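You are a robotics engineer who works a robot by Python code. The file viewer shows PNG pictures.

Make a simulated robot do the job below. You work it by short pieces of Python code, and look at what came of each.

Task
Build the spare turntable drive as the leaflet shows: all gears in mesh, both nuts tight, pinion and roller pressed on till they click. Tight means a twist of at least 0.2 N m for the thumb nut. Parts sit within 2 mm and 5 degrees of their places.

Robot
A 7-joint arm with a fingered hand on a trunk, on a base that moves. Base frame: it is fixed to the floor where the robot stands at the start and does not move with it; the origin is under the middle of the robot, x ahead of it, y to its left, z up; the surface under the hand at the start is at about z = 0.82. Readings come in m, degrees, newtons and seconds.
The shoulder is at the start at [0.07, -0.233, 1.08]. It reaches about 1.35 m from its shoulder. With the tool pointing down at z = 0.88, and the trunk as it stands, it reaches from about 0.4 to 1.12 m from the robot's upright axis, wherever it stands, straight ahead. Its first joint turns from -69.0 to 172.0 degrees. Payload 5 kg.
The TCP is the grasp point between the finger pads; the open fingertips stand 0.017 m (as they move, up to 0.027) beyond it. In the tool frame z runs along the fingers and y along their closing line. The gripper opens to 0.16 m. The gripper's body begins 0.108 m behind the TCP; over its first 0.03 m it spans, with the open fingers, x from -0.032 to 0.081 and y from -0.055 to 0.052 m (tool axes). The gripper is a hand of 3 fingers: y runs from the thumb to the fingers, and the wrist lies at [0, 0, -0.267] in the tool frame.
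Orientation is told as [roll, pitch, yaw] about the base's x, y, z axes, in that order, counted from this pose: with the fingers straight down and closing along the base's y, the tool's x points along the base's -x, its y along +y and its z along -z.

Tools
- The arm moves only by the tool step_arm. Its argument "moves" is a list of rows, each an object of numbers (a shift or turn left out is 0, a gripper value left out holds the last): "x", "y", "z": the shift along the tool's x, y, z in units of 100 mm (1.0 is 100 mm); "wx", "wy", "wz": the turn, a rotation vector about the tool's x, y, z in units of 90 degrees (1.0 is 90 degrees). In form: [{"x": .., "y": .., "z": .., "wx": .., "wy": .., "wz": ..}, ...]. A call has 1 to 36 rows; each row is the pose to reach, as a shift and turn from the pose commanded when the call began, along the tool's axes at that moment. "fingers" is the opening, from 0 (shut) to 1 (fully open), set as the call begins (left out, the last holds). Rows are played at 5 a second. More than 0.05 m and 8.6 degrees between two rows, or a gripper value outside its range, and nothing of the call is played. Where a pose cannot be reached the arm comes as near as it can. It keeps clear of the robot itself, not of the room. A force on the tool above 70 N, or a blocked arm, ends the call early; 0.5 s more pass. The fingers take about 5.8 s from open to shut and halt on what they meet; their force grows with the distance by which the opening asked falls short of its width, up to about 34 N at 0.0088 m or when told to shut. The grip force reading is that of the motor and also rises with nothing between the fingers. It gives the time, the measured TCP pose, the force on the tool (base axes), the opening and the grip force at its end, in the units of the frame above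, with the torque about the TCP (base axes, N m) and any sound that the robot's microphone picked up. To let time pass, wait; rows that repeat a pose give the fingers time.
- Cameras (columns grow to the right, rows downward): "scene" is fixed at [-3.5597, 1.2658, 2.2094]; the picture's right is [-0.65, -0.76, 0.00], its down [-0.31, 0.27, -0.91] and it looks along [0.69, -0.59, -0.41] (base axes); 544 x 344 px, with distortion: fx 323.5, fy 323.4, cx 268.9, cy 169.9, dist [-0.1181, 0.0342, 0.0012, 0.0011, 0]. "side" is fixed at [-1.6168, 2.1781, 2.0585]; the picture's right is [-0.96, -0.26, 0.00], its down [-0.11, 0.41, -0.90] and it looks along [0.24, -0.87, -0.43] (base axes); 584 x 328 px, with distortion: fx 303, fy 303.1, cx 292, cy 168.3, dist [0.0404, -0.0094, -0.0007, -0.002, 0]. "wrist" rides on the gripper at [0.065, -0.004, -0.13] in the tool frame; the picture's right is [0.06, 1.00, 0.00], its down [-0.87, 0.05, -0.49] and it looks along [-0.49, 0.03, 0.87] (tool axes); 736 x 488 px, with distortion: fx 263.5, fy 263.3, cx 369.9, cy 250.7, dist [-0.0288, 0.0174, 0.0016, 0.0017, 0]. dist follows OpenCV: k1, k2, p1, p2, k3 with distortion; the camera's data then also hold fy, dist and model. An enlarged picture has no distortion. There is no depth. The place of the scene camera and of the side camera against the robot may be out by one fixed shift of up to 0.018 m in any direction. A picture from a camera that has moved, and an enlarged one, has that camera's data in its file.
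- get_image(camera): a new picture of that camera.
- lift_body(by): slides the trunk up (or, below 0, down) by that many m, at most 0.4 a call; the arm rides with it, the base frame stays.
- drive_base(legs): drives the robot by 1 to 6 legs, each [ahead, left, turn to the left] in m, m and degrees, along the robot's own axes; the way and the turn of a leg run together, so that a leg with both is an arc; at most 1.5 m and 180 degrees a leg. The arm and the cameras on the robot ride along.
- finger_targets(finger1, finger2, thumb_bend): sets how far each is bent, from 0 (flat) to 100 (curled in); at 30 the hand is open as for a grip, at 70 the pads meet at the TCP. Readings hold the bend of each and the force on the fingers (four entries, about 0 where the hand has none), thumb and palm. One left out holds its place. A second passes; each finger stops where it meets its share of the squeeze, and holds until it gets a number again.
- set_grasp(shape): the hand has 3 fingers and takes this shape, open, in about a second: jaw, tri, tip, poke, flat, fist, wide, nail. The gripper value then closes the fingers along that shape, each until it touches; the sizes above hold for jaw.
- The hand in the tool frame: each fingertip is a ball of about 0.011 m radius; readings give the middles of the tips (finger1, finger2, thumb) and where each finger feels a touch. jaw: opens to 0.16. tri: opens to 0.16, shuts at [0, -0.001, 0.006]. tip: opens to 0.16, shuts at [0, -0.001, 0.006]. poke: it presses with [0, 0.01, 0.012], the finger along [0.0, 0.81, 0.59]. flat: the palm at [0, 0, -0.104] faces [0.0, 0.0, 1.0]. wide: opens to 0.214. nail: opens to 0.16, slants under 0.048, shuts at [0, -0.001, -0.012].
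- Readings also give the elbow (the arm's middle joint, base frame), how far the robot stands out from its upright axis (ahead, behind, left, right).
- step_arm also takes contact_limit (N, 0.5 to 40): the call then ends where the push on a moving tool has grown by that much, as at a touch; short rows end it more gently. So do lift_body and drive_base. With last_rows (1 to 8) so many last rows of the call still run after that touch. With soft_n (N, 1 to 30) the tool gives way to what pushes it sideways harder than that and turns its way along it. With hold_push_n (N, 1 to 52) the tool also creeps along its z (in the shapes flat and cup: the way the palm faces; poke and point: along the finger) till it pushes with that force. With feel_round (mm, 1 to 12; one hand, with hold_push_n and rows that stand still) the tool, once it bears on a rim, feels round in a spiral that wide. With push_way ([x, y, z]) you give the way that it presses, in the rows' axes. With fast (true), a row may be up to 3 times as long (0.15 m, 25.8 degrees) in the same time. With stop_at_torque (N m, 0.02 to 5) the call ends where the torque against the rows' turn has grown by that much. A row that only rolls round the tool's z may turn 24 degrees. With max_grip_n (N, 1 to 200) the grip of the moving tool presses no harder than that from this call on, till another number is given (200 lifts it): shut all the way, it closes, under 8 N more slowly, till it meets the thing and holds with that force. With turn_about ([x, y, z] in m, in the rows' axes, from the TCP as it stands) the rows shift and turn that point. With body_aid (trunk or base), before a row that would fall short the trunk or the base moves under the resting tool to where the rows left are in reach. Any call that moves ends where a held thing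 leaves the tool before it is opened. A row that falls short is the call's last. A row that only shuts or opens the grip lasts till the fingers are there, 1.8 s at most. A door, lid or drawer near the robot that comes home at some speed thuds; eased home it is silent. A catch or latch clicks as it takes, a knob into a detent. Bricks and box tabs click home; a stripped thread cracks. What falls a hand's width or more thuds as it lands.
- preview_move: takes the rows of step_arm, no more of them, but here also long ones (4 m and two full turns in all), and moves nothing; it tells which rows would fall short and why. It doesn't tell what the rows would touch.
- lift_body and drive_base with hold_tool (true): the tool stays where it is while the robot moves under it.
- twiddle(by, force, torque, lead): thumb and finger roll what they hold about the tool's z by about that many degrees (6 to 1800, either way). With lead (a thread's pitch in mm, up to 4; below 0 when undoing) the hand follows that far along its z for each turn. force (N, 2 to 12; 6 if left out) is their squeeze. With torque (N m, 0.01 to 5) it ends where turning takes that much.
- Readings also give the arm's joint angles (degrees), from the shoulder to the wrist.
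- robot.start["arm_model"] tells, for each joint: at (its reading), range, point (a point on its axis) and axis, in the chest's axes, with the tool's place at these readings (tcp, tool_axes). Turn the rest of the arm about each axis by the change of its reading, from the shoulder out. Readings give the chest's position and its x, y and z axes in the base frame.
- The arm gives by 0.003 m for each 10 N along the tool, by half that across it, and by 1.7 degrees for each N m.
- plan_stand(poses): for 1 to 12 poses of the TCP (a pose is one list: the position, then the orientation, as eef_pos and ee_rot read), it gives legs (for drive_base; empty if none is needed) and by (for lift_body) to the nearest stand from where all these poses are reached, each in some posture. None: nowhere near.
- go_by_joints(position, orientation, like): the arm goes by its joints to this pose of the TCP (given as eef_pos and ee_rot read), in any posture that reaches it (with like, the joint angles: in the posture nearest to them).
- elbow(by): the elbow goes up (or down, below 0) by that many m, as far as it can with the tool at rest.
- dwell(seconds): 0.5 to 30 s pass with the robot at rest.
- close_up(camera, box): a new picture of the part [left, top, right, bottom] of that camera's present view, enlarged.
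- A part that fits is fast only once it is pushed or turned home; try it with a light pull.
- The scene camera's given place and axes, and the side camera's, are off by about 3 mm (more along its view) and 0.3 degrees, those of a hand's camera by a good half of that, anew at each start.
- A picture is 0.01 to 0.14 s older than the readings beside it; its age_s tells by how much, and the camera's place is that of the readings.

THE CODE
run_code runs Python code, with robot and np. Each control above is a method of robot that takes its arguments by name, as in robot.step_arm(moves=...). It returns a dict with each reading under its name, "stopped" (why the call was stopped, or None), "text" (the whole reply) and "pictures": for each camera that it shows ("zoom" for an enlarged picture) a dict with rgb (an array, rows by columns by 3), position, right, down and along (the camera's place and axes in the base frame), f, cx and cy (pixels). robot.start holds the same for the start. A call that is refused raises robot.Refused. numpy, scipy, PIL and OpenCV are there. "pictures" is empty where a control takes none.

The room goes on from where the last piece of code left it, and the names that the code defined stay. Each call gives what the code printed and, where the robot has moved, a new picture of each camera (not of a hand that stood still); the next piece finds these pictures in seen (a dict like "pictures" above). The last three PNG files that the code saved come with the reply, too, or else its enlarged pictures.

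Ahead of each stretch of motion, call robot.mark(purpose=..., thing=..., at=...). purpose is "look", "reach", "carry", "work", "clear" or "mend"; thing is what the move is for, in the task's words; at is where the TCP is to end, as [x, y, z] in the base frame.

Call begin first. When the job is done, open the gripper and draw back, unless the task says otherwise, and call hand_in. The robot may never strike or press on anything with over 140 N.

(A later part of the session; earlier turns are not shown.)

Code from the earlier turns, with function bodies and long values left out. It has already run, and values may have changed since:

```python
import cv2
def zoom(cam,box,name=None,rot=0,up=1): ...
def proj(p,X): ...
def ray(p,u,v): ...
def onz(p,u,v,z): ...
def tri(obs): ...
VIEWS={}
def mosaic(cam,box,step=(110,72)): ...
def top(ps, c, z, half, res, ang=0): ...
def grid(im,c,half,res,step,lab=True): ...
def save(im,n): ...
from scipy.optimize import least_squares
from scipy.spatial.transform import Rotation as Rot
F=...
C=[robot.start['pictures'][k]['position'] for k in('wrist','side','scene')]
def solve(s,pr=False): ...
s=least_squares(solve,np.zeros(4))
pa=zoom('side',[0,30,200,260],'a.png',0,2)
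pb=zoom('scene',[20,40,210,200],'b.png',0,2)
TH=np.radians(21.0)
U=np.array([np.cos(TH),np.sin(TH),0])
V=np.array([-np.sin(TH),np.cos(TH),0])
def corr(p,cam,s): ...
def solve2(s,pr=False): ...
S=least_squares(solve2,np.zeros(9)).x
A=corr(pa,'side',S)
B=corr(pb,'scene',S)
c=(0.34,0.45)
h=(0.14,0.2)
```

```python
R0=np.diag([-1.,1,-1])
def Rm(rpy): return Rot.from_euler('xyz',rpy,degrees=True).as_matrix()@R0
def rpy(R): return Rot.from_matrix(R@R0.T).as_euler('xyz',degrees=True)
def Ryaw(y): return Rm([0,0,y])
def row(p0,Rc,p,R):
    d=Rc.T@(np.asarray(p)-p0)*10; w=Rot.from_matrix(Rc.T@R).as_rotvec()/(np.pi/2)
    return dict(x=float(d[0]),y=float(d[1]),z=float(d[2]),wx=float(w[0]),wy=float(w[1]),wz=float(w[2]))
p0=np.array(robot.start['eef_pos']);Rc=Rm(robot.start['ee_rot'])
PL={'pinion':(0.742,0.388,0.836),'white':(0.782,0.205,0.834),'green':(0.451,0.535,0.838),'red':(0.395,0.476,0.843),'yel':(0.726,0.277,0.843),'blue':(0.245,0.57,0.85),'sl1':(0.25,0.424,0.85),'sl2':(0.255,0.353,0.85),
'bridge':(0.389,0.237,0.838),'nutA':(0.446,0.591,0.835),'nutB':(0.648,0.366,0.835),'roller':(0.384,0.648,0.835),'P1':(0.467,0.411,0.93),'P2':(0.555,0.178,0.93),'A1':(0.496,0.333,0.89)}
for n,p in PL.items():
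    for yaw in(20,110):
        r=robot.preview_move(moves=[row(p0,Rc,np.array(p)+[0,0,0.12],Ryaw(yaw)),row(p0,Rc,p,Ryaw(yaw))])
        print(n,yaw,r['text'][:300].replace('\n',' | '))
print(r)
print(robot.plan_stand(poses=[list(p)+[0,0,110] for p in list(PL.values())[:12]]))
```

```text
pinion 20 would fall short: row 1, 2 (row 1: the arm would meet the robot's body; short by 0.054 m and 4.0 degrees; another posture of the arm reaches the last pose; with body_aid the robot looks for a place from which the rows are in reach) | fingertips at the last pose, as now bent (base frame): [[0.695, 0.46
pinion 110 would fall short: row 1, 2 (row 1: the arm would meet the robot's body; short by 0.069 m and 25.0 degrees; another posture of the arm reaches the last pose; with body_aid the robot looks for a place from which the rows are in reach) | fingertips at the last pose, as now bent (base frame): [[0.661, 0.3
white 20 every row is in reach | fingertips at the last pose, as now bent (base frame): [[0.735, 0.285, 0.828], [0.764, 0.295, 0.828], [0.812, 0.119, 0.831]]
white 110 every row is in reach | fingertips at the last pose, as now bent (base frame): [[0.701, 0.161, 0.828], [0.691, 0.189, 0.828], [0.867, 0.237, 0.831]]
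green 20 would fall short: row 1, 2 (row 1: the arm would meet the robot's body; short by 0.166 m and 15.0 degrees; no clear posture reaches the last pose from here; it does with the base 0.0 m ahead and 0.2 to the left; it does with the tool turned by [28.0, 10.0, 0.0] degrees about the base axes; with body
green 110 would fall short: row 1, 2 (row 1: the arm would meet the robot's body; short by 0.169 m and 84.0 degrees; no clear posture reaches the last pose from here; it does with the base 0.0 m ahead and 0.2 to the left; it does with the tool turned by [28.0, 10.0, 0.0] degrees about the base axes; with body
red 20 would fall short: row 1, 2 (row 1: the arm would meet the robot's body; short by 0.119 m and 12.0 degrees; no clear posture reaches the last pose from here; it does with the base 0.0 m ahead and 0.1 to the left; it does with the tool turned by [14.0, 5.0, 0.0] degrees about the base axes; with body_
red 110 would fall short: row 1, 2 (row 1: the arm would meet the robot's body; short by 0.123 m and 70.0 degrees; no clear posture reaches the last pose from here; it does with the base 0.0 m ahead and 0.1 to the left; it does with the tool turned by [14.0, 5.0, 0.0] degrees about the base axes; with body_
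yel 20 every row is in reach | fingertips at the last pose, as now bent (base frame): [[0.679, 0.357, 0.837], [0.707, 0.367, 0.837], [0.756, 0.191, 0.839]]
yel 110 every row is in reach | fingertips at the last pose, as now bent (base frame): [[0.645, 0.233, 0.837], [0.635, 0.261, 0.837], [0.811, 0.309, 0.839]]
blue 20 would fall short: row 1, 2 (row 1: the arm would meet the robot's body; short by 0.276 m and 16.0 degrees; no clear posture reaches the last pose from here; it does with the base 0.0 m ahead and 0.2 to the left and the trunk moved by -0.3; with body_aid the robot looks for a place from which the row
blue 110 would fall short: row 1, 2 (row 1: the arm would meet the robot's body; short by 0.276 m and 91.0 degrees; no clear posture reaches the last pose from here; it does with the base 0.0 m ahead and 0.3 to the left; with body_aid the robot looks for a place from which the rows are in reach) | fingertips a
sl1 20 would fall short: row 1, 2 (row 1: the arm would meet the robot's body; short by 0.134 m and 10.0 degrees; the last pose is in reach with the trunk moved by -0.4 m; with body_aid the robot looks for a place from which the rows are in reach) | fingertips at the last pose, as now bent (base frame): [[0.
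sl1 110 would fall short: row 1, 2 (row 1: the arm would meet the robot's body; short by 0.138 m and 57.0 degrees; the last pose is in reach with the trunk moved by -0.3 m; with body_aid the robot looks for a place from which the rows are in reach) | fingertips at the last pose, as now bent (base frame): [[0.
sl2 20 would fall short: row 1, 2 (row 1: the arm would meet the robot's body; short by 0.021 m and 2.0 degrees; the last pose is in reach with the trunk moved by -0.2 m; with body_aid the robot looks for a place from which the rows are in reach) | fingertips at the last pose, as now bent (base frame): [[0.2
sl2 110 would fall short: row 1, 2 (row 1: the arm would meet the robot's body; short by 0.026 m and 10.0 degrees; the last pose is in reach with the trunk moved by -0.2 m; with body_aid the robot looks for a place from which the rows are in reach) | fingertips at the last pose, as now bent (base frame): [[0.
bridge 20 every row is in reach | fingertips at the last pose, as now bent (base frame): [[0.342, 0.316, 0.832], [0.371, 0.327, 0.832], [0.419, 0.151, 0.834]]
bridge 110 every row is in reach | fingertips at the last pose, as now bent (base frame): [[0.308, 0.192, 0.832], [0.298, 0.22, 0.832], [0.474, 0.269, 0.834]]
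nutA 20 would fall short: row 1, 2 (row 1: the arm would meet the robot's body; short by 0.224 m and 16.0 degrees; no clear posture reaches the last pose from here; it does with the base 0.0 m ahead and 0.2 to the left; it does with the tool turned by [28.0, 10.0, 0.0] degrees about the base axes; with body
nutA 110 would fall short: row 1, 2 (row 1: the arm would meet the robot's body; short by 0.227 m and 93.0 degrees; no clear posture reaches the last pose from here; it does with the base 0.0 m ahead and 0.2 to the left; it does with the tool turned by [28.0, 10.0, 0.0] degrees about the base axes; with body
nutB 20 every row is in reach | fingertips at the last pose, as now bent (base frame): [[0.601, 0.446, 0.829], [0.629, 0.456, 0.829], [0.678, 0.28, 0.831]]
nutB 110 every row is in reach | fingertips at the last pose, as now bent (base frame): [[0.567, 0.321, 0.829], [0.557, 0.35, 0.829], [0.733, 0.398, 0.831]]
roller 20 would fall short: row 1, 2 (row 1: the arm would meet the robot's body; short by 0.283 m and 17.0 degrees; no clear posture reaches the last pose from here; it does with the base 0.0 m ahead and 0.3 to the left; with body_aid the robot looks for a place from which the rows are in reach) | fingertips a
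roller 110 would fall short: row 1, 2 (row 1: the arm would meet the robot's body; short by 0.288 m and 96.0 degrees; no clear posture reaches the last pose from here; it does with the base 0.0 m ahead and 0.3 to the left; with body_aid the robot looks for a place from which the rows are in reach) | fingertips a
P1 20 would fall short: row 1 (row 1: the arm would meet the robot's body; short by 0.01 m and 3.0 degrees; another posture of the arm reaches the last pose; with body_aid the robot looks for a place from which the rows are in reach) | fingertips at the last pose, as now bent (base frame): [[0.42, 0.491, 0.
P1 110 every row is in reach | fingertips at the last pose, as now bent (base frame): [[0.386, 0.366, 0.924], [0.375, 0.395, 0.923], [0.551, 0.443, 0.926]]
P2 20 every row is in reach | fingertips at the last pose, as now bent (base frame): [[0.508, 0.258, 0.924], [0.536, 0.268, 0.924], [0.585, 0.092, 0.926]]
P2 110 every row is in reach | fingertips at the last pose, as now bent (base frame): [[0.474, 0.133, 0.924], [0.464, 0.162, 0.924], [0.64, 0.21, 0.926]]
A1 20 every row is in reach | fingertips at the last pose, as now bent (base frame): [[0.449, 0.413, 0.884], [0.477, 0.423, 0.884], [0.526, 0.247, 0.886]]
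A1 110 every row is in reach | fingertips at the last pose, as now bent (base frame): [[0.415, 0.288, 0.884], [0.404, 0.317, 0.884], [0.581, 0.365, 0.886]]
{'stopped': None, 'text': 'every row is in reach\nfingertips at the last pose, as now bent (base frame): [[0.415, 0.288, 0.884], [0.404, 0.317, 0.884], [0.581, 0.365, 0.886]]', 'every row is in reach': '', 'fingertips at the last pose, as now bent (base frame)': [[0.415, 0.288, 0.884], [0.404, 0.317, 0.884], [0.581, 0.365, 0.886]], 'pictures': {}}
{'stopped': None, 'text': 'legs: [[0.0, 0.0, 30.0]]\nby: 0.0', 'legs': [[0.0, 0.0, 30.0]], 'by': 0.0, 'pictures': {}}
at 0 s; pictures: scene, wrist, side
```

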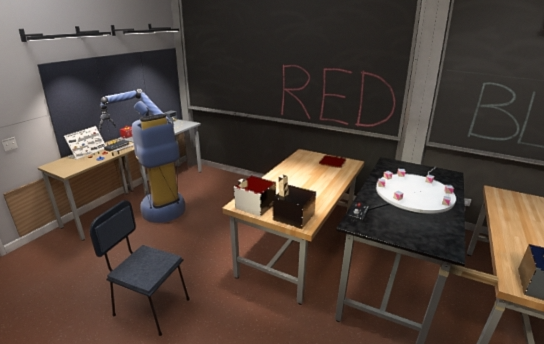

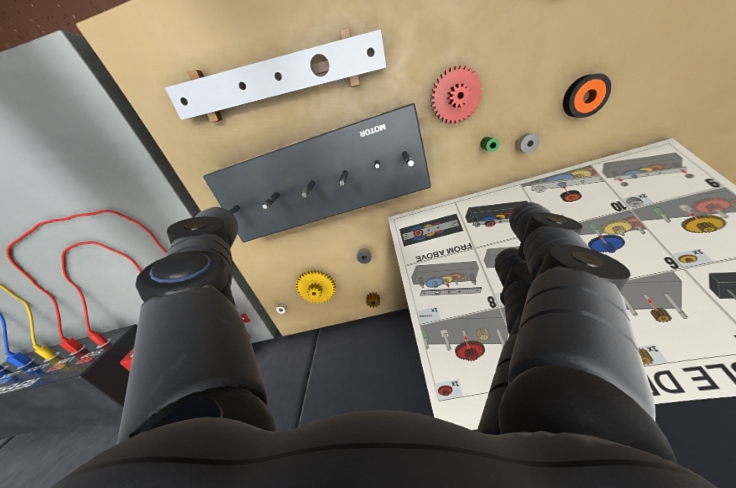

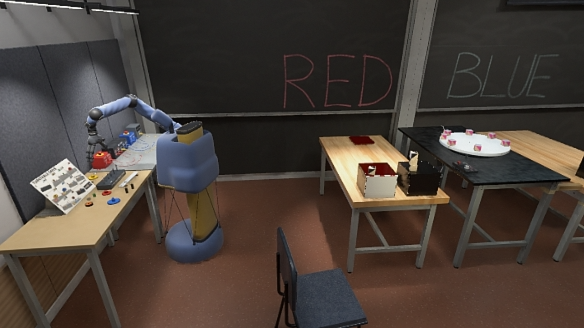

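```python
AM=robot.start['arm_model']; Q0=np.array(AM['at']); QR=np.array(AM['range']); JP=np.array(AM['point']); JA=np.array(AM['axis']); JA/=np.linalg.norm(JA,axis=1)[:,None]
TA=np.array(AM['tool_axes']).T; TP=np.array(AM['tcp'])
def rod(a,t):
    K=np.array([[0,-a[2],a[1]],[a[2],0,-a[0]],[-a[1],a[0],0]]); return np.eye(3)+np.sin(t)*K+(1-np.cos(t))*K@K
def fk(q):
    R=np.eye(3);t=np.zeros(3);P=[];A=[]
    for i in range(7):
        P.append(R@JP[i]+t);A.append(R@JA[i])
        Ri=rod(JA[i],np.radians(q[i]-Q0[i])); t=t+R@(JP[i]-Ri@JP[i]); R=R@Ri
    return R@TP+t,R@TA,np.array(P),np.array(A)
def jac(q):
    p,R,P,A=fk(q); return np.vstack([np.cross(A,p-P).T,A.T]),p,R
QM=QR.mean(1);QH=(QR[:,1]-QR[:,0])/2
def ik(p,R,q,it=60,null=0.15):
    q=np.array(q,float)
    for k in range(it):
        J,pc,Rc=jac(q); e=np.r_[p-pc,Rot.from_matrix(R@Rc.T).as_rotvec()]
        Ji=J.T@np.linalg.inv(J@J.T+1e-5*np.eye(6))
        z=(q-QM)/QH; g=-z**3*null; g[6]=0
        dq=Ji@e+(np.eye(7)-Ji@J)@g
        dq*=min(1,0.3/(np.abs(dq).max()+1e-9)); q=q+np.degrees(dq)
    return q,np.linalg.norm(e)
def chest(x,y,h,dz=0):
    Rz=rod([0,0,1],np.radians(h)); return np.array([x,y,1.078+dz])+Rz@[0.006,0,0],Rz
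for (u,v,hd,dz) in[(0,0,30,0),(-0.1,0.3,20,0),(-0.12,0.42,20,0),(-0.1,0.3,35,0),(-0.1,0.3,20,0.2),(-0.1,0.3,20,0.4),(-0.05,0.2,35,0)]:
    b=u*U+v*V; cp,cR=chest(b[0],b[1],hd,dz); print('stand',u,v,hd,dz)
    for n in['pinion','white','roller','blue','sl2','bridge','P1','P2']:
        q,e=ik(cR.T@(np.array(PL[n])-cp),cR.T@Ryaw(110),Q0,100,0.5); _,_,P,A=fk(q)
        print('  ',n,q.round(0),round(e,4),'elbow',(cR@P[3]+cp).round(2),'j5',(cR@P[4]+cp-PL[n]).round(3),'sv',np.linalg.svd(jac(q)[0])[1][-1].round(3))
print(onz(robot.start['pictures']['scene'],140,262,0.45),onz(robot.start['pictures']['scene'],112,225,0.7))
```

```text
stand 0 0 30 0
   pinion [ 114.   17. -116.   88.  -73.   24.  -11.] 0.0 elbow [ 0.68 -0.03  1.29] j5 [-0.037 -0.006  0.353] sv 0.229
   white [ 116.   36. -115.  101.  -77.   18.  -17.] 0.0 elbow [ 0.71 -0.21  1.27] j5 [-0.03  -0.001  0.356] sv 0.261
   roller [ 117.  -16. -109.   80.  -67.   30.   18.] 0.0 elbow [0.5  0.24 1.31] j5 [-0.037 -0.029  0.348] sv 0.207
   blue [ 122.  -16. -103.   98.  -63.   27.   37.] 0.0 elbow [0.47 0.23 1.35] j5 [-0.023 -0.036  0.351] sv 0.255
   sl2 [123.  -0. -98. 129. -62.  20.  52.] 0.0 elbow [0.57 0.11 1.38] j5 [-0.01  -0.031  0.355] sv 0.293
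   bridge [ 120.   19. -104.  138.  -66.   17.   39.] 0.0 elbow [ 0.66 -0.06  1.35] j5 [-0.014 -0.023  0.357] sv 0.269
   P1 [ 126.   10. -107.  110.  -68.   30.   21.] 0.0 elbow [0.61 0.01 1.4 ] j5 [-0.035 -0.031  0.349] sv 0.27
   P2 [ 128.   36. -108.  129.  -75.   27.   11.] 0.0 elbow [ 0.66 -0.24  1.36] j5 [-0.036 -0.022  0.351] sv 0.273
stand -0.1 0.3 20 0
   pinion [ 111.   23. -118.   72.  -77.   25.  -42.] 0.0 elbow [0.48 0.05 1.26] j5 [-0.036  0.015  0.352] sv 0.186
   white [ 112.   37. -118.   75.  -81.   21.  -55.] 0.0 elbow [ 0.47 -0.09  1.24] j5 [-0.027  0.019  0.355] sv 0.194
   roller [ 116.    3. -110.   97.  -68.   24.    5.] 0.0 elbow [0.42 0.23 1.32] j5 [-0.035 -0.016  0.353] sv 0.253
   blue [ 120.    6. -105.  119.  -65.   21.   24.] 0.0 elbow [0.41 0.2  1.36] j5 [-0.025 -0.024  0.355] sv 0.291
   sl2 [ 121.   28. -104.  141.  -69.   18.   23.] 0.0 elbow [ 0.44 -0.01  1.34] j5 [-0.022 -0.02   0.356] sv 0.258
   bridge [ 119.   47. -109.  134.  -78.   16.   -4.] 0.0 elbow [ 0.42 -0.19  1.27] j5 [-0.025 -0.007  0.357] sv 0.27
   P1 [ 126.   27. -112.  112.  -74.   27.   -8.] 0.0 elbow [ 0.42 -0.01  1.37] j5 [-0.042 -0.009  0.35 ] sv 0.27
   P2 [ 127.   49. -116.  112.  -85.   23.  -31.] 0.0 elbow [ 0.39 -0.22  1.31] j5 [-0.037  0.007  0.353] sv 0.267
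stand -0.12 0.42 20 0
   pinion [ 110.   28. -119.   66.  -80.   24.  -54.] 0.0 elbow [0.42 0.1  1.24] j5 [-0.031  0.022  0.353] sv 0.167
   white [ 109.   39. -117.   62.  -84.   20.  -70.] 0.0 elbow [ 0.41 -0.01  1.22] j5 [-0.021  0.025  0.355] sv 0.158
   roller [ 116.   14. -112.  103.  -70.   22.   -2.] 0.0 elbow [0.39 0.23 1.31] j5 [-0.033 -0.011  0.354] sv 0.266
   blue [ 120.   18. -107.  125.  -68.   20.   16.] 0.0 elbow [0.38 0.18 1.34] j5 [-0.025 -0.019  0.356] sv 0.291
   sl2 [ 121.   43. -107.  142.  -75.   18.    8.] 0.0 elbow [ 0.36 -0.06  1.3 ] j5 [-0.026 -0.014  0.356] sv 0.246
   bridge [ 118.   59. -109.  130.  -85.   15.  -21.] 0.0 elbow [ 0.31 -0.18  1.22] j5 [-0.024  0.     0.358] sv 0.274
   P1 [ 126.   37. -115.  111.  -78.   26.  -20.] 0.0 elbow [ 0.36 -0.    1.34] j5 [-0.041 -0.     0.352] sv 0.267
   P2 [ 127.   56. -117.  104.  -90.   20.  -47.] 0.0 elbow [ 0.3  -0.17  1.27] j5 [-0.029  0.015  0.355] sv 0.256
stand -0.1 0.3 35 0
   pinion [ 114.   45. -117.   83.  -82.   18.  -39.] 0.0 elbow [0.53 0.02 1.23] j5 [-0.027  0.009  0.357] sv 0.218
   white [ 113.   59. -113.   83.  -89.   12.  -53.] 0.0 elbow [ 0.5  -0.12  1.19] j5 [-0.016  0.011  0.359] sv 0.22
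   roller [ 116.   20. -112.  107.  -71.   20.   10.] 0.0 elbow [0.48 0.24 1.31] j5 [-0.028 -0.016  0.355] sv 0.273
   blue [ 120.   21. -107.  127.  -69.   19.   30.] 0.0 elbow [0.47 0.23 1.34] j5 [-0.02  -0.024  0.356] sv 0.29
   sl2 [ 122.   44. -104.  149.  -74.   19.   30.] 0.0 elbow [0.5  0.01 1.3 ] j5 [-0.02  -0.024  0.356] sv 0.22
   bridge [ 118.   67. -104.  142.  -89.   16.   -1.] 0.0 elbow [ 0.47 -0.18  1.19] j5 [-0.025 -0.009  0.357] sv 0.239
   P1 [ 128.   46. -113.  120.  -81.   25.   -4.] 0.0 elbow [ 0.49 -0.02  1.32] j5 [-0.038 -0.011  0.352] sv 0.273
   P2 [ 127.   71. -108.  119. -100.   19.  -30.] 0.0 elbow [ 0.44 -0.23  1.2 ] j5 [-0.03   0.005  0.356] sv 0.265
stand -0.1 0.3 20 0.2
   pinion [  94.   24. -110.   69.  -74.   10.  -44.] 0.0 elbow [0.51 0.05 1.3 ] j5 [-0.015  0.007  0.36 ] sv 0.191
   white [  93.   38. -108.   72.  -76.    7.  -56.] 0.0 elbow [ 0.49 -0.09  1.29] j5 [-0.009  0.007  0.36 ] sv 0.199
   roller [  98.    2. -111.   94.  -68.    7.    2.] 0.0 elbow [0.47 0.26 1.35] j5 [-0.011 -0.004  0.36 ] sv 0.258
   blue [ 101.    3. -111.  116.  -66.    2.   21.] 0.0 elbow [0.46 0.25 1.38] j5 [-0.002 -0.002  0.361] sv 0.297
   sl2 [ 101.   24. -115.  137.  -69.   -7.   20.] 0.0 elbow [0.5  0.05 1.37] j5 [0.009 0.007 0.36 ] sv 0.251
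   bridge [  97.   46. -111.  130.  -74.   -7.   -7.] 0.0 elbow [ 0.47 -0.16  1.32] j5 [0.011 0.002 0.36 ] sv 0.27
   P1 [ 107.   28. -112.  113.  -71.    9.   -6.] 0.0 elbow [0.49 0.   1.42] j5 [-0.014 -0.003  0.36 ] sv 0.29
   P2 [ 106.   52. -110.  114.  -79.    6.  -30.] 0.0 elbow [ 0.43 -0.22  1.37] j5 [-0.009  0.002  0.361] sv 0.287
stand -0.1 0.3 20 0.4
   pinion [ 74.  21. -96.  54. -72.  -5. -56.] 0.0 elbow [0.49 0.07 1.33] j5 [ 0.007 -0.005  0.361] sv 0.156
   white [ 73.  34. -94.  58. -71.  -5. -66.] 0.0 elbow [ 0.48 -0.06  1.33] j5 [ 0.006 -0.006  0.361] sv 0.168
   roller [  77.    2. -107.   81.  -71.  -10.  -11.] 0.0 elbow [0.45 0.25 1.34] j5 [0.016 0.003 0.36 ] sv 0.233
   blue [  79.    4. -113.  103.  -69.  -16.    9.] 0.0 elbow [0.46 0.24 1.36] j5 [0.022 0.012 0.358] sv 0.278
   sl2 [  77.   25. -115.  123.  -70.  -26.    6.] 0.0 elbow [0.49 0.03 1.35] j5 [0.037 0.018 0.351] sv 0.24
   bridge [  71.   45. -104.  117.  -71.  -24.  -21.] 0.0 elbow [ 0.45 -0.16  1.33] j5 [ 0.039 -0.     0.353] sv 0.256
   P1 [  87.   27. -110.  105.  -70.   -8.  -14.] 0.0 elbow [0.51 0.01 1.44] j5 [0.013 0.001 0.36 ] sv 0.282
   P2 [  82.   51. -103.  106.  -73.  -10.  -36.] 0.0 elbow [ 0.44 -0.21  1.42] j5 [ 0.016 -0.005  0.36 ] sv 0.281
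stand -0.05 0.2 35 0
   pinion [ 115.   40. -117.   92.  -80.   18.  -26.] 0.0 elbow [ 0.61 -0.02  1.25] j5 [-0.03   0.003  0.356] sv 0.239
   white [ 115.   57. -114.   96.  -87.   13.  -39.] 0.0 elbow [ 0.59 -0.18  1.21] j5 [-0.02   0.007  0.359] sv 0.249
   roller [ 117.   10. -111.  103.  -69.   22.   18.] 0.0 elbow [0.52 0.26 1.32] j5 [-0.028 -0.022  0.354] sv 0.267
   blue [ 120.    9. -105.  122.  -66.   21.   38.] 0.0 elbow [0.5  0.26 1.35] j5 [-0.018 -0.028  0.355] sv 0.293
   sl2 [ 122.   27. -102.  147.  -68.   18.   46.] 0.0 elbow [0.56 0.09 1.35] j5 [-0.012 -0.027  0.356] sv 0.232
   bridge [ 121.   52. -106.  147.  -79.   17.   19.] 0.0 elbow [ 0.58 -0.14  1.26] j5 [-0.022 -0.018  0.357] sv 0.224
   P1 [ 127.   36. -110.  123.  -76.   26.    9.] 0.0 elbow [ 0.56 -0.01  1.36] j5 [-0.036 -0.02   0.351] sv 0.277
   P2 [ 129.   64. -109.  128.  -93.   23.  -14.] 0.0 elbow [ 0.54 -0.25  1.25] j5 [-0.037 -0.004  0.353] sv 0.261
[-1.3126  0.7465  0.45  ] [-1.0204  0.8366  0.7   ]
at 0 s; pictures: none, as the robot has not moved
```

```python
LOG=[]
def show(r,full=False):
    global LAST
    LAST=r; LOG.append({k:v for k,v in r.items() if k!='pictures'})
    skip=('elbow','trunk travel','stands out','chest','robot x')
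    print(' | '.join(l for l in r['text'].split('\n') if full or not l.startswith(skip)), '| STOPPED:',r['stopped'])
    return r
robot.mark(purpose='reach',thing='pinion',at=[0.478,0.366,1.098])
r=show(robot.drive_base(legs=[[-0.12,0.185,25]],hold_tool=True),True)
if not r['stopped']:
    r=show(robot.lift_body(by=0.15,hold_tool=True),True)
```

```text
time: 5.0 | eef_pos: [0.4781, 0.3687, 1.0969] | ee_rot: [0.2, 0.1, 0.3] | contact_force: [0.1, 0.0, 0.4] | wrist_torque: [-0.02, 0.0, 0.04] | opening: 0.1602 | gripper_force: 0.0 | shape: jaw | bend: [30.0, 30.0, 30.0] | finger forces: [0.0, 0.0, 0.0, 0.1, 0.0, 0.0] | fingertips: [[0.0146, 0.0907, 0.0058], [-0.015, 0.0892, 0.0055], [0.0001, -0.0922, 0.0055]] | joint angles: [136.6, 26.3, -107.5, 105.8, -83.7, 40.6, 100.3] | elbow: [0.4279, -0.0668, 1.4509] | trunk travel left (down, up): [-0.47, 0.47] | robot x, y, heading: [-0.1558, 0.1572, 25.4] | stands out: [0.731, 0.28, 0.28, 0.54] | chest position: [-0.1513, 0.1529, 1.0793] | chest axes: [[0.904, 0.4276, -0.0039], [-0.4276, 0.904, 0.003], [0.0048, -0.0011, 1.0]] | STOPPED: None
time: 7.8 | eef_pos: [0.4774, 0.3676, 1.096] | ee_rot: [0.1, 0.1, 0.3] | contact_force: [-0.9, 0.4, 0.4] | wrist_torque: [-0.01, 0.02, 0.02] | opening: 0.1602 | gripper_force: 0.0 | shape: jaw | bend: [30.0, 30.0, 30.0] | finger forces: [0.1, 0.1, 0.1, 0.0, 0.1, 0.0] | fingertips: [[0.0146, 0.0907, 0.0058], [-0.015, 0.0892, 0.0055], [0.0001, -0.0922, 0.0055]] | joint angles: [126.8, 28.3, -109.5, 114.1, -75.7, 28.5, 109.0] | elbow: [0.485, -0.0616, 1.5252] | trunk travel left (down, up): [-0.62, 0.32] | robot x, y, heading: [-0.1557, 0.1571, 25.4] | stands out: [0.731, 0.28, 0.28, 0.561] | chest position: [-0.1497, 0.1514, 1.2263] | chest axes: [[0.9041, 0.4274, -0.0043], [-0.4274, 0.9041, 0.0031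], [0.0052, -0.001, 1.0]] | STOPPED: None
at 8 s; pictures: scene, wrist, side
```

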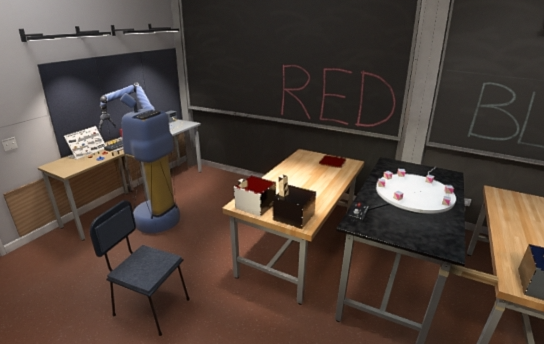

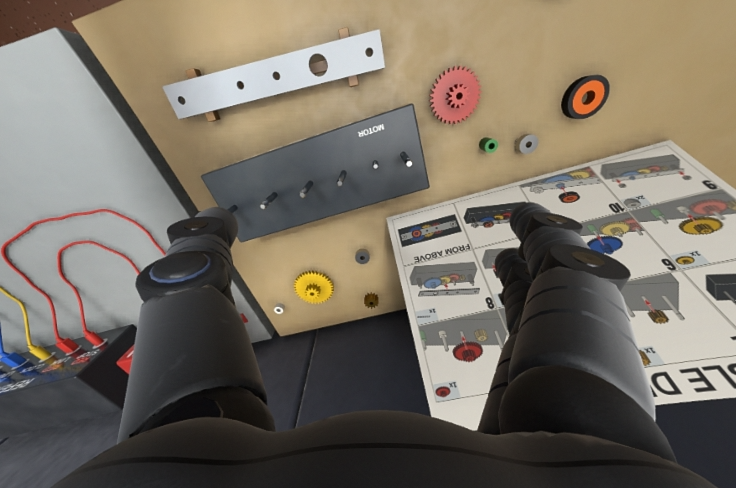

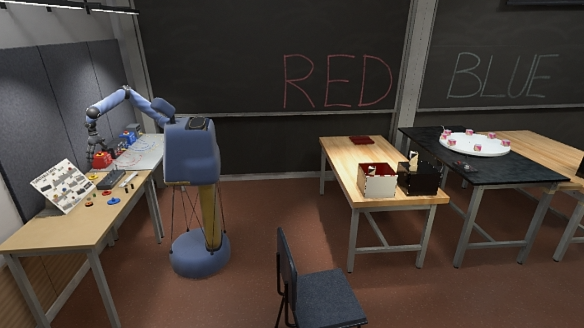

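```python
from scipy import ndimage as ndi
def samp(img,p,X):
    uv=proj(p,X)
    return np.stack([ndi.map_coordinates(img[...,c],[uv[...,1],uv[...,0]],order=1,mode='nearest') for c in range(img.shape[2])],-1)
def circle(p,X0,r,sign=0,search=0.004,ax=None,arc=None,dr=0.0005):
    # sign +1: brighter outside; -1: brighter inside; 0: any colour edge
    img=ndi.gaussian_filter(p['rgb'].astype(float),(0.8,0.8,0))
    e1,e2=(np.array([1.,0,0]),np.array([0,1.,0])) if ax is None else ax
    a=np.radians(np.arange(0,360,4.) if arc is None else np.asarray(arc,float)); D=np.cos(a)[:,None]*e1+np.sin(a)[:,None]*e2
    X0=np.array(X0,float); px=np.linalg.norm(X0-p['position'])/p['f']
    def g(d): return np.linalg.norm(d,axis=-1) if sign==0 else sign*d.sum(-1)/1.7
    if search>0:
        st=max(px,search/20); o=np.arange(-search,search+1e-9,st); O=(o[:,None,None]*e1+o[None,:,None]*e2).reshape(-1,3)
        w=max(1.5*st,0.0003)
        sc=np.clip(g(samp(img,p,X0+O[:,None]+(r+w)*D[::2])-samp(img,p,X0+O[:,None]+(r-w)*D[::2])),-60,90).mean(1)
        X0=X0+O[sc.argmax()]
    for it,w in enumerate((max(dr,3*px),max(dr/2,2*px))):
        rs=r+np.linspace(-w,w,41)
        P=X0+rs[None,:,None]*D[:,None]
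        G=g(samp(img,p,P+0.7*px*D[:,None])-samp(img,p,P-0.7*px*D[:,None]))
        k=G.argmax(1); m=G.max(1); ok=(k>0)&(k<40)&(m>max(2,0.25*np.median(m)))
        if ok.sum()<8: return X0,r,9,0
        q=rs[k][:,None]*np.c_[np.cos(a),np.sin(a)]
        s=least_squares(lambda x:(np.linalg.norm(q[ok]-x[:2],axis=1)-x[2])/px,[0,0,r],loss='cauchy',f_scale=0.5,x_scale=px)
        X0=X0+s.x[0]*e1+s.x[1]*e2; r=s.x[2]
    return X0,r,float(np.median(np.abs(s.fun))),float((np.abs(s.fun)<1).sum()/len(a))
PT={'P1':[0.4671,0.4106,0.9257],'M':[0.4803,0.3748,0.8853],'A1':[0.4961,0.3331,0.9168],'A2':[0.5137,0.2874,0.9168],'A3':[0.5326,0.2365,0.914],'P2':[0.5565,0.176,0.9257],
'yel':[0.7256,0.2767,0.8423],'white':[0.7824,0.2053,0.8286],'nutA':[0.4458,0.5909,0.8322],'green':[0.4509,0.5347,0.8402],'red':[0.3947,0.4759,0.842],'roller':[0.3841,0.6484,0.8303],
'h1':[0.3559,0.3582,0.8358],'h2':[0.373,0.2965,0.8358],'h3':[0.3875,0.2437,0.8358],'h4':[0.4003,0.1966,0.8358],'h5':[0.4221,0.1167,0.8358],'pinion':[0.746,0.3885,0.836],'nutB':[0.648,0.366,0.8322]}
PT={k:np.array(v) for k,v in PT.items()}
RS={k:(0.0043,1) for k in PT}; RS.update({k:(0.0028,-1) for k in('M','A1','A2','A3')}); RS.update(P1=(0.0031,-1),P2=(0.0031,-1),h2=(0.0115,1),roller=(0.008,1),nutA=(0.0043,0),nutB=(0.0043,0),pinion=(0.0039,1),h1=(.0046,1),h3=(.0046,1),h4=(.0046,1),h5=(.0046,1))
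OBS={};CAMS={}
def crop(p,X,r,name,q):
    h=max(0.008,r*1.8); im=top(p,X,X[2],h,h/80); 
    for a in np.arange(0,6.28,0.26): cv2.circle(im,(int(round((80+r/h*80*np.cos(a))*16)),int(round((80+r/h*80*np.sin(a))*16))),10,(0,255,255),-1,cv2.LINE_AA,4)
    cv2.putText(im,'%s %.2f'%(name,q),(2,12),0,.45,(255,0,255),1); return im
def sheet(ims,n,cols=7):
    while len(ims)%cols: ims.append(np.zeros_like(ims[0]))
    save(np.vstack([np.hstack(ims[i:i+cols]) for i in range(0,len(ims),cols)]),n)
CAL=np.zeros(6)
def cc(p,cal=None):
    cal=CAL if cal is None else cal
    q=dict(p); Rw=np.c_[p['right'],p['down'],p['along']]; q['position']=p['position']+Rw@cal[:3]
    Rn=Rw@Rot.from_rotvec(cal[3:6]).as_matrix(); q['right'],q['down'],q['along']=Rn.T; return q
def zat(X,W=122,cam='wrist',w=None):
    w=w or robot.get_image(camera=cam)['pictures'][cam]; hh,ww=w['rgb'].shape[:2]
    w2=cc(w) if cam=='wrist' else corr(w,cam,S)
    if (np.array(X)-w['position'])@w['along']<0.02: return None
    u,v=proj(w2,X); H=int(W*hh/ww)
    if not(5<u<ww-5 and 5<v<hh-5): return None
    l=int(np.clip(u-W/2,0,ww-W));t=int(np.clip(v-H/2,0,hh-H))
    return zoom(cam,[l,t,l+W,t+H])
def measure(view,names,stored=None,search=0.004,fn='m.png'):
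    ims=[]; w=None if stored else robot.get_image(camera='wrist')['pictures']['wrist']
    for n in names:
        if stored:
            p=min(stored,key=lambda p:np.abs((proj(p,PT[n])-[368,243])/[368,243]).max())
        else:
            p=zat(PT[n],w=w)
            if p is None: continue
            VIEWS.setdefault(view,[]).append(p)
        pc=cc(p); X,r,e,q=circle(pc,PT[n],*RS[n],search=search)
        ims.append(crop(pc,X,r,n,q))
        print(n,((X-PT[n])[:2]*1000).round(2),'r %.2f e %.2f q %.2f'%(r*1000,e,q))
        if q>0.6:
            Rw=np.c_[pc['right'],pc['down'],pc['along']]; d=Rw.T@(X-pc['position'])
            OBS[view,n]=(d/np.linalg.norm(d),r/np.linalg.norm(d)); CAMS[view]=(p['position'],np.c_[p['right'],p['down'],p['along']])
    sheet(ims,fn)
names=[n for n in PT if n!='P2']
measure('w0',names,VIEWS['w0'],fn='a.png'); measure('w1',names,fn='b.png')
```

```text
P1 [-0.07  0.05] r 3.00 e 0.10 q 1.00
M [0.07 0.25] r 2.62 e 0.10 q 1.00
A1 [0.16 0.09] r 2.80 e 0.10 q 1.00
A2 [-0.32  0.12] r 2.79 e 0.10 q 1.00
A3 [ 0.03 -0.17] r 2.80 e 0.10 q 1.00
yel [0.33 0.33] r 4.16 e 0.13 q 1.00
white [ 0.55 -0.05] r 4.36 e 0.12 q 1.00
nutA [-0.15 -0.17] r 4.32 e 0.09 q 1.00
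green [-0.03  0.32] r 4.40 e 0.08 q 1.00
red [-0.34  0.02] r 4.19 e 0.07 q 1.00
roller [0.02 0.4 ] r 8.19 e 0.10 q 1.00
h1 [-0.03  0.26] r 4.71 e 0.10 q 1.00
h2 [-0.14 -0.01] r 11.77 e 0.16 q 1.00
h3 [-0.19  0.13] r 4.70 e 0.10 q 1.00
h4 [-0.02  0.35] r 4.70 e 0.10 q 1.00
h5 [0.04 0.62] r 4.69 e 0.11 q 1.00
pinion [0.42 0.13] r 3.83 e 0.10 q 1.00
nutB [0.16 0.09] r 4.30 e 0.10 q 1.00
P1 [2.66 0.74] r 3.02 e 0.07 q 1.00
M [2.96 0.85] r 2.62 e 0.10 q 1.00
A1 [3.08 0.47] r 2.80 e 0.10 q 1.00
A2 [2.72 0.36] r 2.80 e 0.12 q 1.00
A3 [ 3.04 -0.2 ] r 2.81 e 0.11 q 1.00
yel [5.   0.31] r 4.20 e 0.15 q 1.00
white [ 5.96 -0.76] r 4.39 e 0.11 q 1.00
nutA [2.91 0.78] r 4.31 e 0.08 q 1.00
green [3.02 1.3 ] r 4.41 e 0.09 q 1.00
red [2.59 0.8 ] r 4.20 e 0.09 q 1.00
roller [3.08 1.24] r 8.20 e 0.08 q 1.00
h1 [2.8  0.87] r 4.72 e 0.07 q 1.00
h2 [2.73 0.44] r 11.78 e 0.17 q 1.00
h3 [2.65 0.45] r 4.71 e 0.10 q 1.00
h4 [2.81 0.52] r 4.70 e 0.10 q 1.00
h5 [2.88 0.57] r 4.72 e 0.10 q 1.00
pinion [5.37 0.63] r 3.87 e 0.13 q 1.00
nutB [4.31 0.51] r 4.32 e 0.13 q 1.00
at 8 s; pictures: a.png, b.png
```

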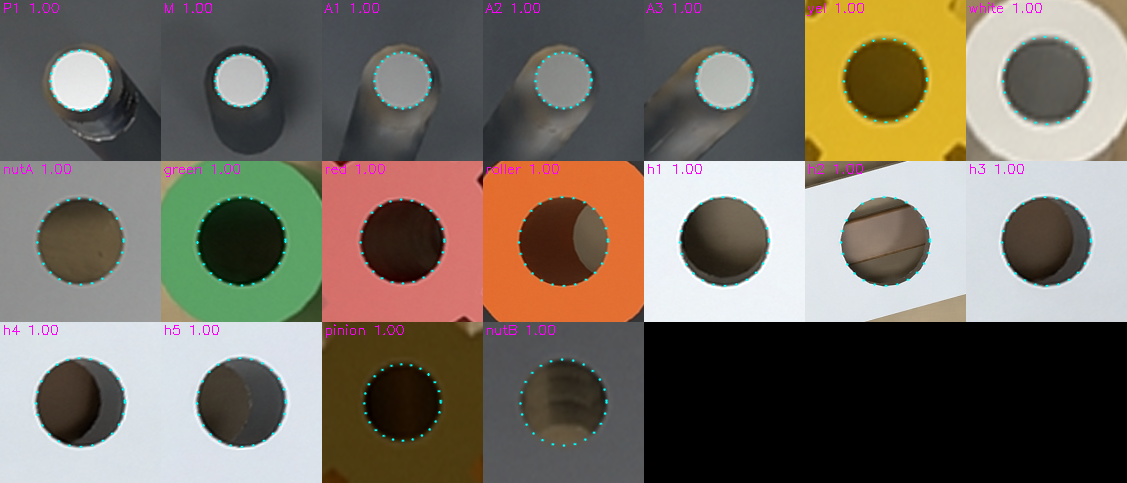

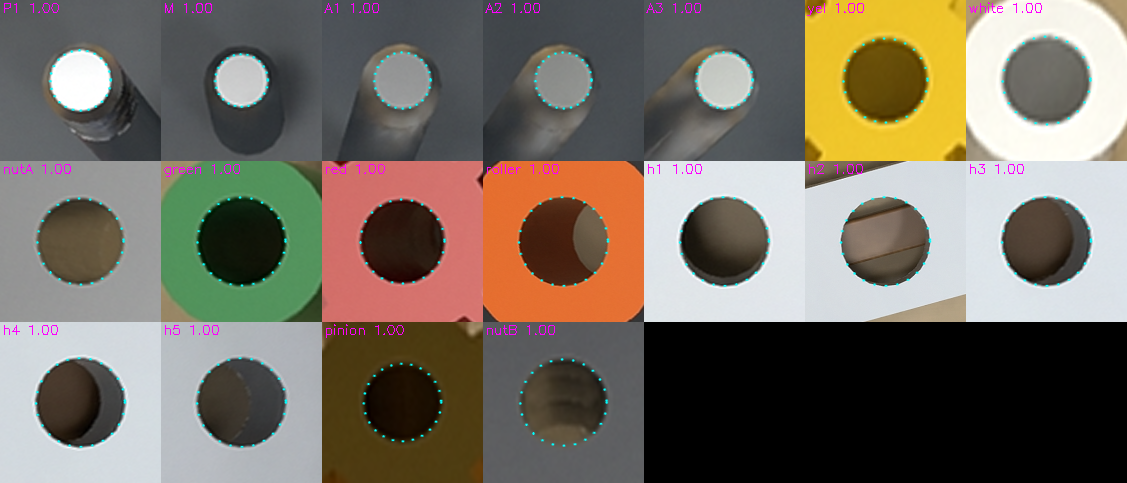

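```python
TH=np.radians(20.5); U=np.array([np.cos(TH),np.sin(TH),0]); V=np.array([-np.sin(TH),np.cos(TH),0]); Z=np.array([0,0,1.])
def uvz(u,v,z): return u*U+v*V+z*Z
CMD=[np.array(LAST['eef_pos']),Rm([0.1,0.1,0.2])]; YAW=[0.2]
def bez(P,t):
    P=[np.array(p,float) for p in P]
    while len(P)>1: P=[(1-t)*a+t*b for a,b in zip(P,P[1:])]
    return P[0]
def ease(t,a=0.3):
    # smooth trapezoid speed profile
    tt=np.linspace(0,1,401); v=np.minimum(1,np.minimum(tt,1-tt)/a); v=np.sin(v*np.pi/2)**2+0.02; s=np.r_[0,np.cumsum((v[1:]+v[:-1])/2)]; return np.interp(t,tt,s/s[-1])
def plan(pts,yaw=None,tilt=None,speed=0.15,n=None,turn=(0,1),wz=7.5):
    y0=YAW[0]; yaw=y0 if yaw is None else yaw
    t0=Rot.from_matrix(CMD[1]@Ryaw(y0).T).as_rotvec(); t1=t0 if tilt is None else np.array(tilt,float)
    ts=np.linspace(0,1,300); Cv=np.array([bez([CMD[0]]+list(pts),t) for t in ts]); L=np.r_[0,np.cumsum(np.linalg.norm(np.diff(Cv,axis=0),axis=1))]+ts*1e-9
    n=n or max(2,int(np.ceil(L[-1]/speed*5*1.4)))
    while True:
        out=[]
        for s in ease(np.arange(1,n+1)/n):
            k=np.clip((s-turn[0])/(turn[1]-turn[0]),0,1)
            out.append((np.array([np.interp(s*L[-1],L,Cv[:,i]) for i in range(3)]),Rot.from_rotvec(t0+(t1-t0)*k).as_matrix()@Ryaw(y0+(yaw-y0)*k),y0+(yaw-y0)*k))
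        pr=[(CMD[0],CMD[1])]+out
        if all(np.linalg.norm(a[0]-b[0])<0.048 and np.degrees(Rot.from_matrix(a[1].T@b[1]).magnitude())<wz for a,b in zip(pr,out)): return out
        n+=1
def rows_of(P): return [row(CMD[0],CMD[1],p[0],p[1]) for p in P]
def play(P,check=False,**kw):
    rows=rows_of(P)
    if check:
        t=robot.preview_move(moves=rows)['text']
        if 'every row' not in t: print('PREVIEW',t); raise Exception('preview')
    r=show(robot.step_arm(moves=rows,**kw))
    if r['stopped'] or 'hold_push_n' in kw or 'soft_n' in kw:
        m=np.array(r['eef_pos']); print('  resync: planned end',P[-1][0],'read',m)
        CMD[0]=m-OFF[0]; CMD[1]=P[-1][1]; YAW[0]=P[-1][2]
    else:
        CMD[0]=P[-1][0].copy();CMD[1]=P[-1][1].copy();YAW[0]=P[-1][2]; OFF[0]=np.array(r['eef_pos'])-CMD[0]
        print('  read-cmd mm',(OFF[0]*1000).round(1),'deg',np.degrees(Rot.from_matrix(Rm(r['ee_rot'])@CMD[1].T).as_rotvec()).round(2))
    return r
OFF=[np.zeros(3)]
def mark(purpose,thing,at): robot.mark(purpose=purpose,thing=thing,at=[round(float(a),4) for a in at])
pin=np.array([0.749,0.389,0.836])
hov=pin-0.025*U-0.025*V+0.075*Z
P=plan([uvz(0.66,0.04,1.06),hov+0.05*Z-0.04*U-0.02*V],yaw=20.5,tilt=[0,0,0],n=20)
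P=plan([uvz(0.66,0.03,1.05),hov],yaw=20.5,tilt=[0,0,0],n=20)
for p in P[::2]: print(round(p[0]@U,3),round(p[0]@V,3),round(p[0][2],3))
mark('reach','pinion',hov)
r=play(P,check=True,fingers=0.046/0.16)
```

```text
0.576 0.176 1.096
0.583 0.165 1.092
0.603 0.138 1.08
0.632 0.106 1.06
0.667 0.083 1.035
0.703 0.07 1.006
0.74 0.066 0.975
0.776 0.068 0.944
0.802 0.074 0.92
0.812 0.077 0.912
time: 12.6 | eef_pos: [0.733, 0.3593, 0.9149] | ee_rot: [0.3, 0.0, 20.3] | contact_force: [0.8, -1.0, -0.5] | wrist_torque: [0.04, 0.02, -0.02] | opening: 0.0452 | gripper_force: 0.1 | shape: jaw | bend: [59.0, 59.0, 59.0] | finger forces: [0.0, 0.0, 0.0, 0.1, 0.1, 0.0] | fingertips: [[0.0143, 0.0328, 0.0056], [-0.0144, 0.0333, 0.006], [-0.0007, -0.0346, 0.0048]] | joint angles: [113.6, 24.8, -126.9, 84.4, -65.3, 23.5, 62.7] | joints allow a turn about the tool's z of: [110.0, -240.0] | STOPPED: None
  read-cmd mm [-1.3  2.5  3.9] deg [ 0.28  0.1  -0.2 ]
at 13 s; pictures: scene, wrist, side
```

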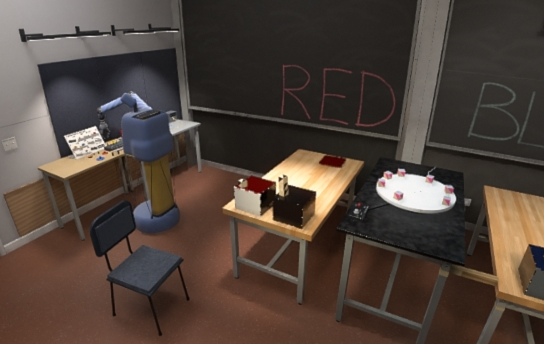

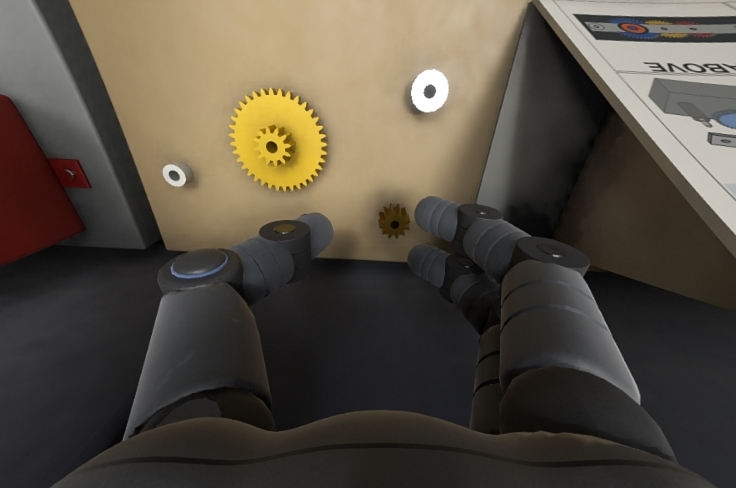

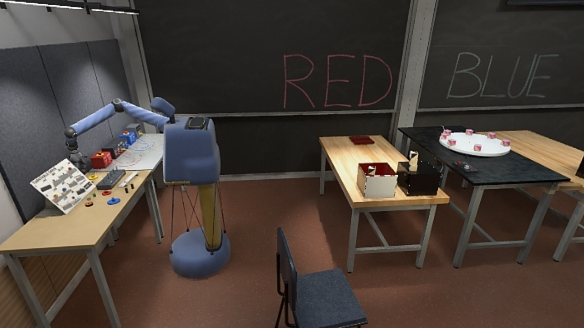

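```python
def toolcam(p,r=None):
    r=r or LAST; R=Rm(r['ee_rot']); q=dict(p); q['position']=R.T@(p['position']-r['eef_pos'])
    for k in('right','down','along'): q[k]=R.T@p[k]
    return q
w=seen['wrist']; tc=toolcam(w); print({k:tc[k] for k in('position','right','down','along')})
t0=toolcam(robot.start['pictures']['wrist'],robot.start); print({k:t0[k] for k in('position','right','down','along')})
def onx(p,u,v,x):
    d=ray(p,u,v); return p['position']+d*(x-p['position'][0])/d[0]
print(onx(tc,556,252,0.028),onx(tc,480,211,0.027),onx(tc,199,264,0.014),onx(tc,284,230,0.012))
g=robot.get_image(camera='wrist'); print(g['text'], g['pictures']['wrist']['position'],w['position'])
measure('w2',['yel','white','pinion','nutB'],search=0.007,fn='a.png')
zoom('scene',[75,100,145,150],'b.png',0,2); zoom('side',[35,115,125,190],'c.png',0,2)
```

```text
{'position': array([ 0.0666, -0.0038, -0.1305]), 'right': array([0.0648, 0.9979, 0.0011]), 'down': array([-0.8692,  0.0569, -0.491 ]), 'along': array([-0.4901,  0.0308,  0.8712])}
{'position': array([ 0.0666, -0.0042, -0.1304]), 'right': array([0.0641, 0.998 , 0.0014]), 'down': array([-0.8693,  0.0566, -0.4908]), 'along': array([-0.49  ,  0.0303,  0.8712])}
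[ 0.028   0.06   -0.0555] [ 0.027   0.0489 -0.0174] [ 0.014  -0.0605 -0.0534] [ 0.012  -0.0409 -0.0183]
taken [0.6721 0.332  1.0454] [0.6721 0.332  1.0454]
yel [0.51 1.77] r 4.21 e 0.09 q 1.00
white [1.22 1.07] r 4.42 e 0.07 q 1.00
pinion [1.34 1.46] r 3.87 e 0.13 q 1.00
nutB [-0.15  1.73] r 4.30 e 0.12 q 1.00
at 13 s; pictures: a.png, b.png, c.png
```

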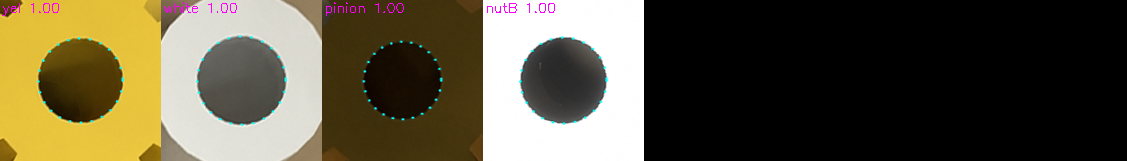

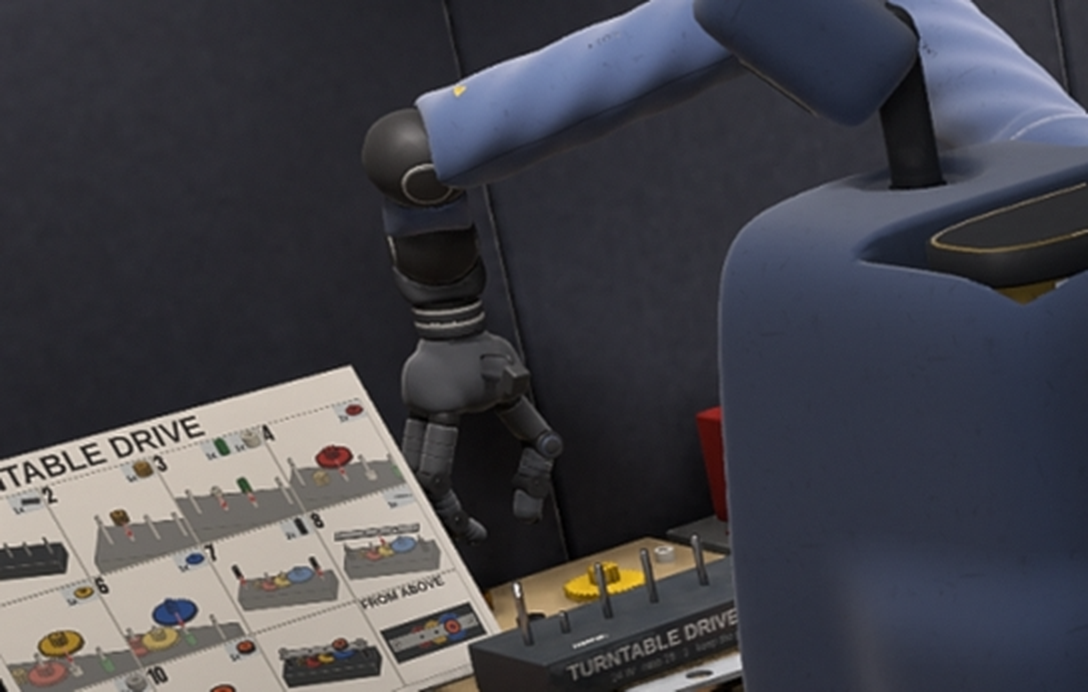

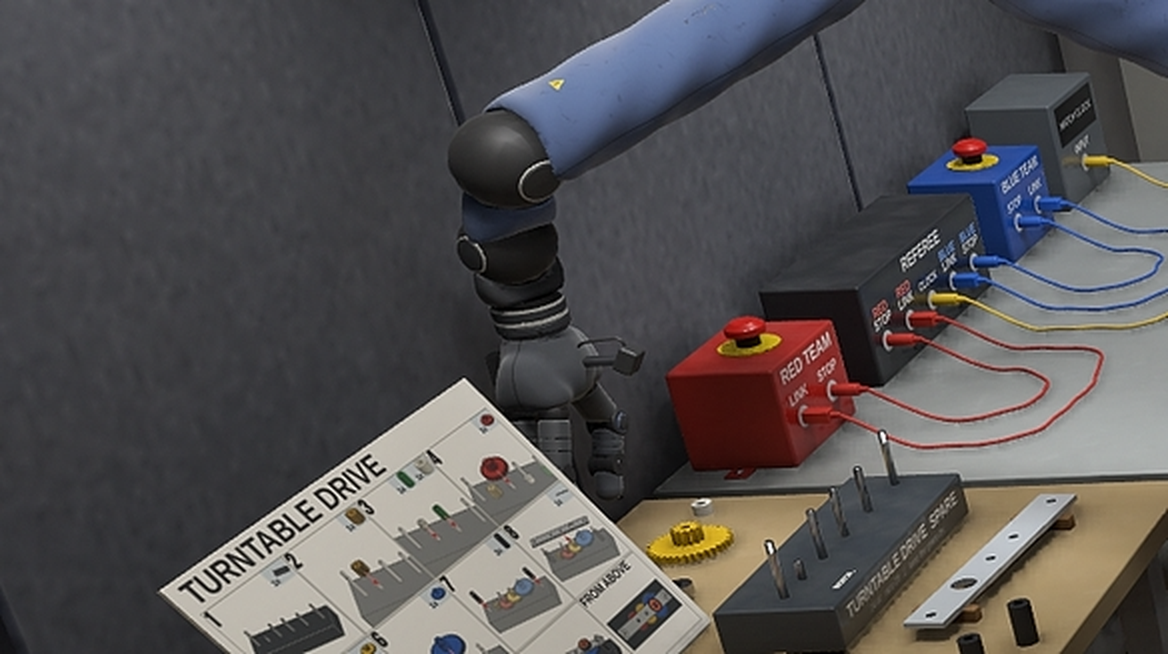

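```python
# re-base the commanded pose on the reading
CMD[0]=np.array(LAST['eef_pos']); OFF[0]=np.zeros(3); CMD[1]=Rm([0.15,0.0,20.4]); YAW[0]=20.4
g=np.array([0.7473,0.3901,0.8368])-0.002*V
mark('reach','pinion',g)
r=play(plan([g+0.06*Z,g+0.045*Z,g],yaw=20.5,tilt=[0,0,0],n=9),check=True)
measure('w3',['yel','white','pinion','nutB'],search=0.005,fn='a.png')
p=zoom('wrist',[250,130,490,290],'b.png',0,1.5)
```

```text
time: 14.6 | eef_pos: [0.7476, 0.3874, 0.8389] | ee_rot: [-0.1, 0.0, 20.4] | contact_force: [-2.6, -1.5, 6.1] | wrist_torque: [0.0, 0.09, 0.03] | opening: 0.0456 | gripper_force: 0.0 | shape: jaw | bend: [59.0, 59.0, 59.0] | finger forces: [2.1, 1.8, 0.0, 0.0, 2.8, 0.0] | fingertips: [[0.0143, 0.0328, 0.0056], [-0.0144, 0.0333, 0.006], [-0.0007, -0.0346, 0.0048]] | touch: [[0.0145, 0.032, 0.0192], [-0.0158, 0.0321, 0.0198], [0.0003, -0.0387, 0.0192]] | joint angles: [105.8, 22.0, -124.5, 77.8, -65.0, 19.8, 60.6] | joints allow a turn about the tool's z of: [120.0, -240.0] | STOPPED: None
  read-cmd mm [-0.4 -0.8  2.1] deg [-0.09 -0.03 -0.1 ]
yel [1.96 1.25] r 4.20 e 0.13 q 1.00
white [2.48 0.89] r 4.40 e 0.10 q 1.00
pinion [2.66 0.52] r 3.85 e 0.14 q 1.00
at 15 s; pictures: scene, wrist, side, a.png, b.png
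```

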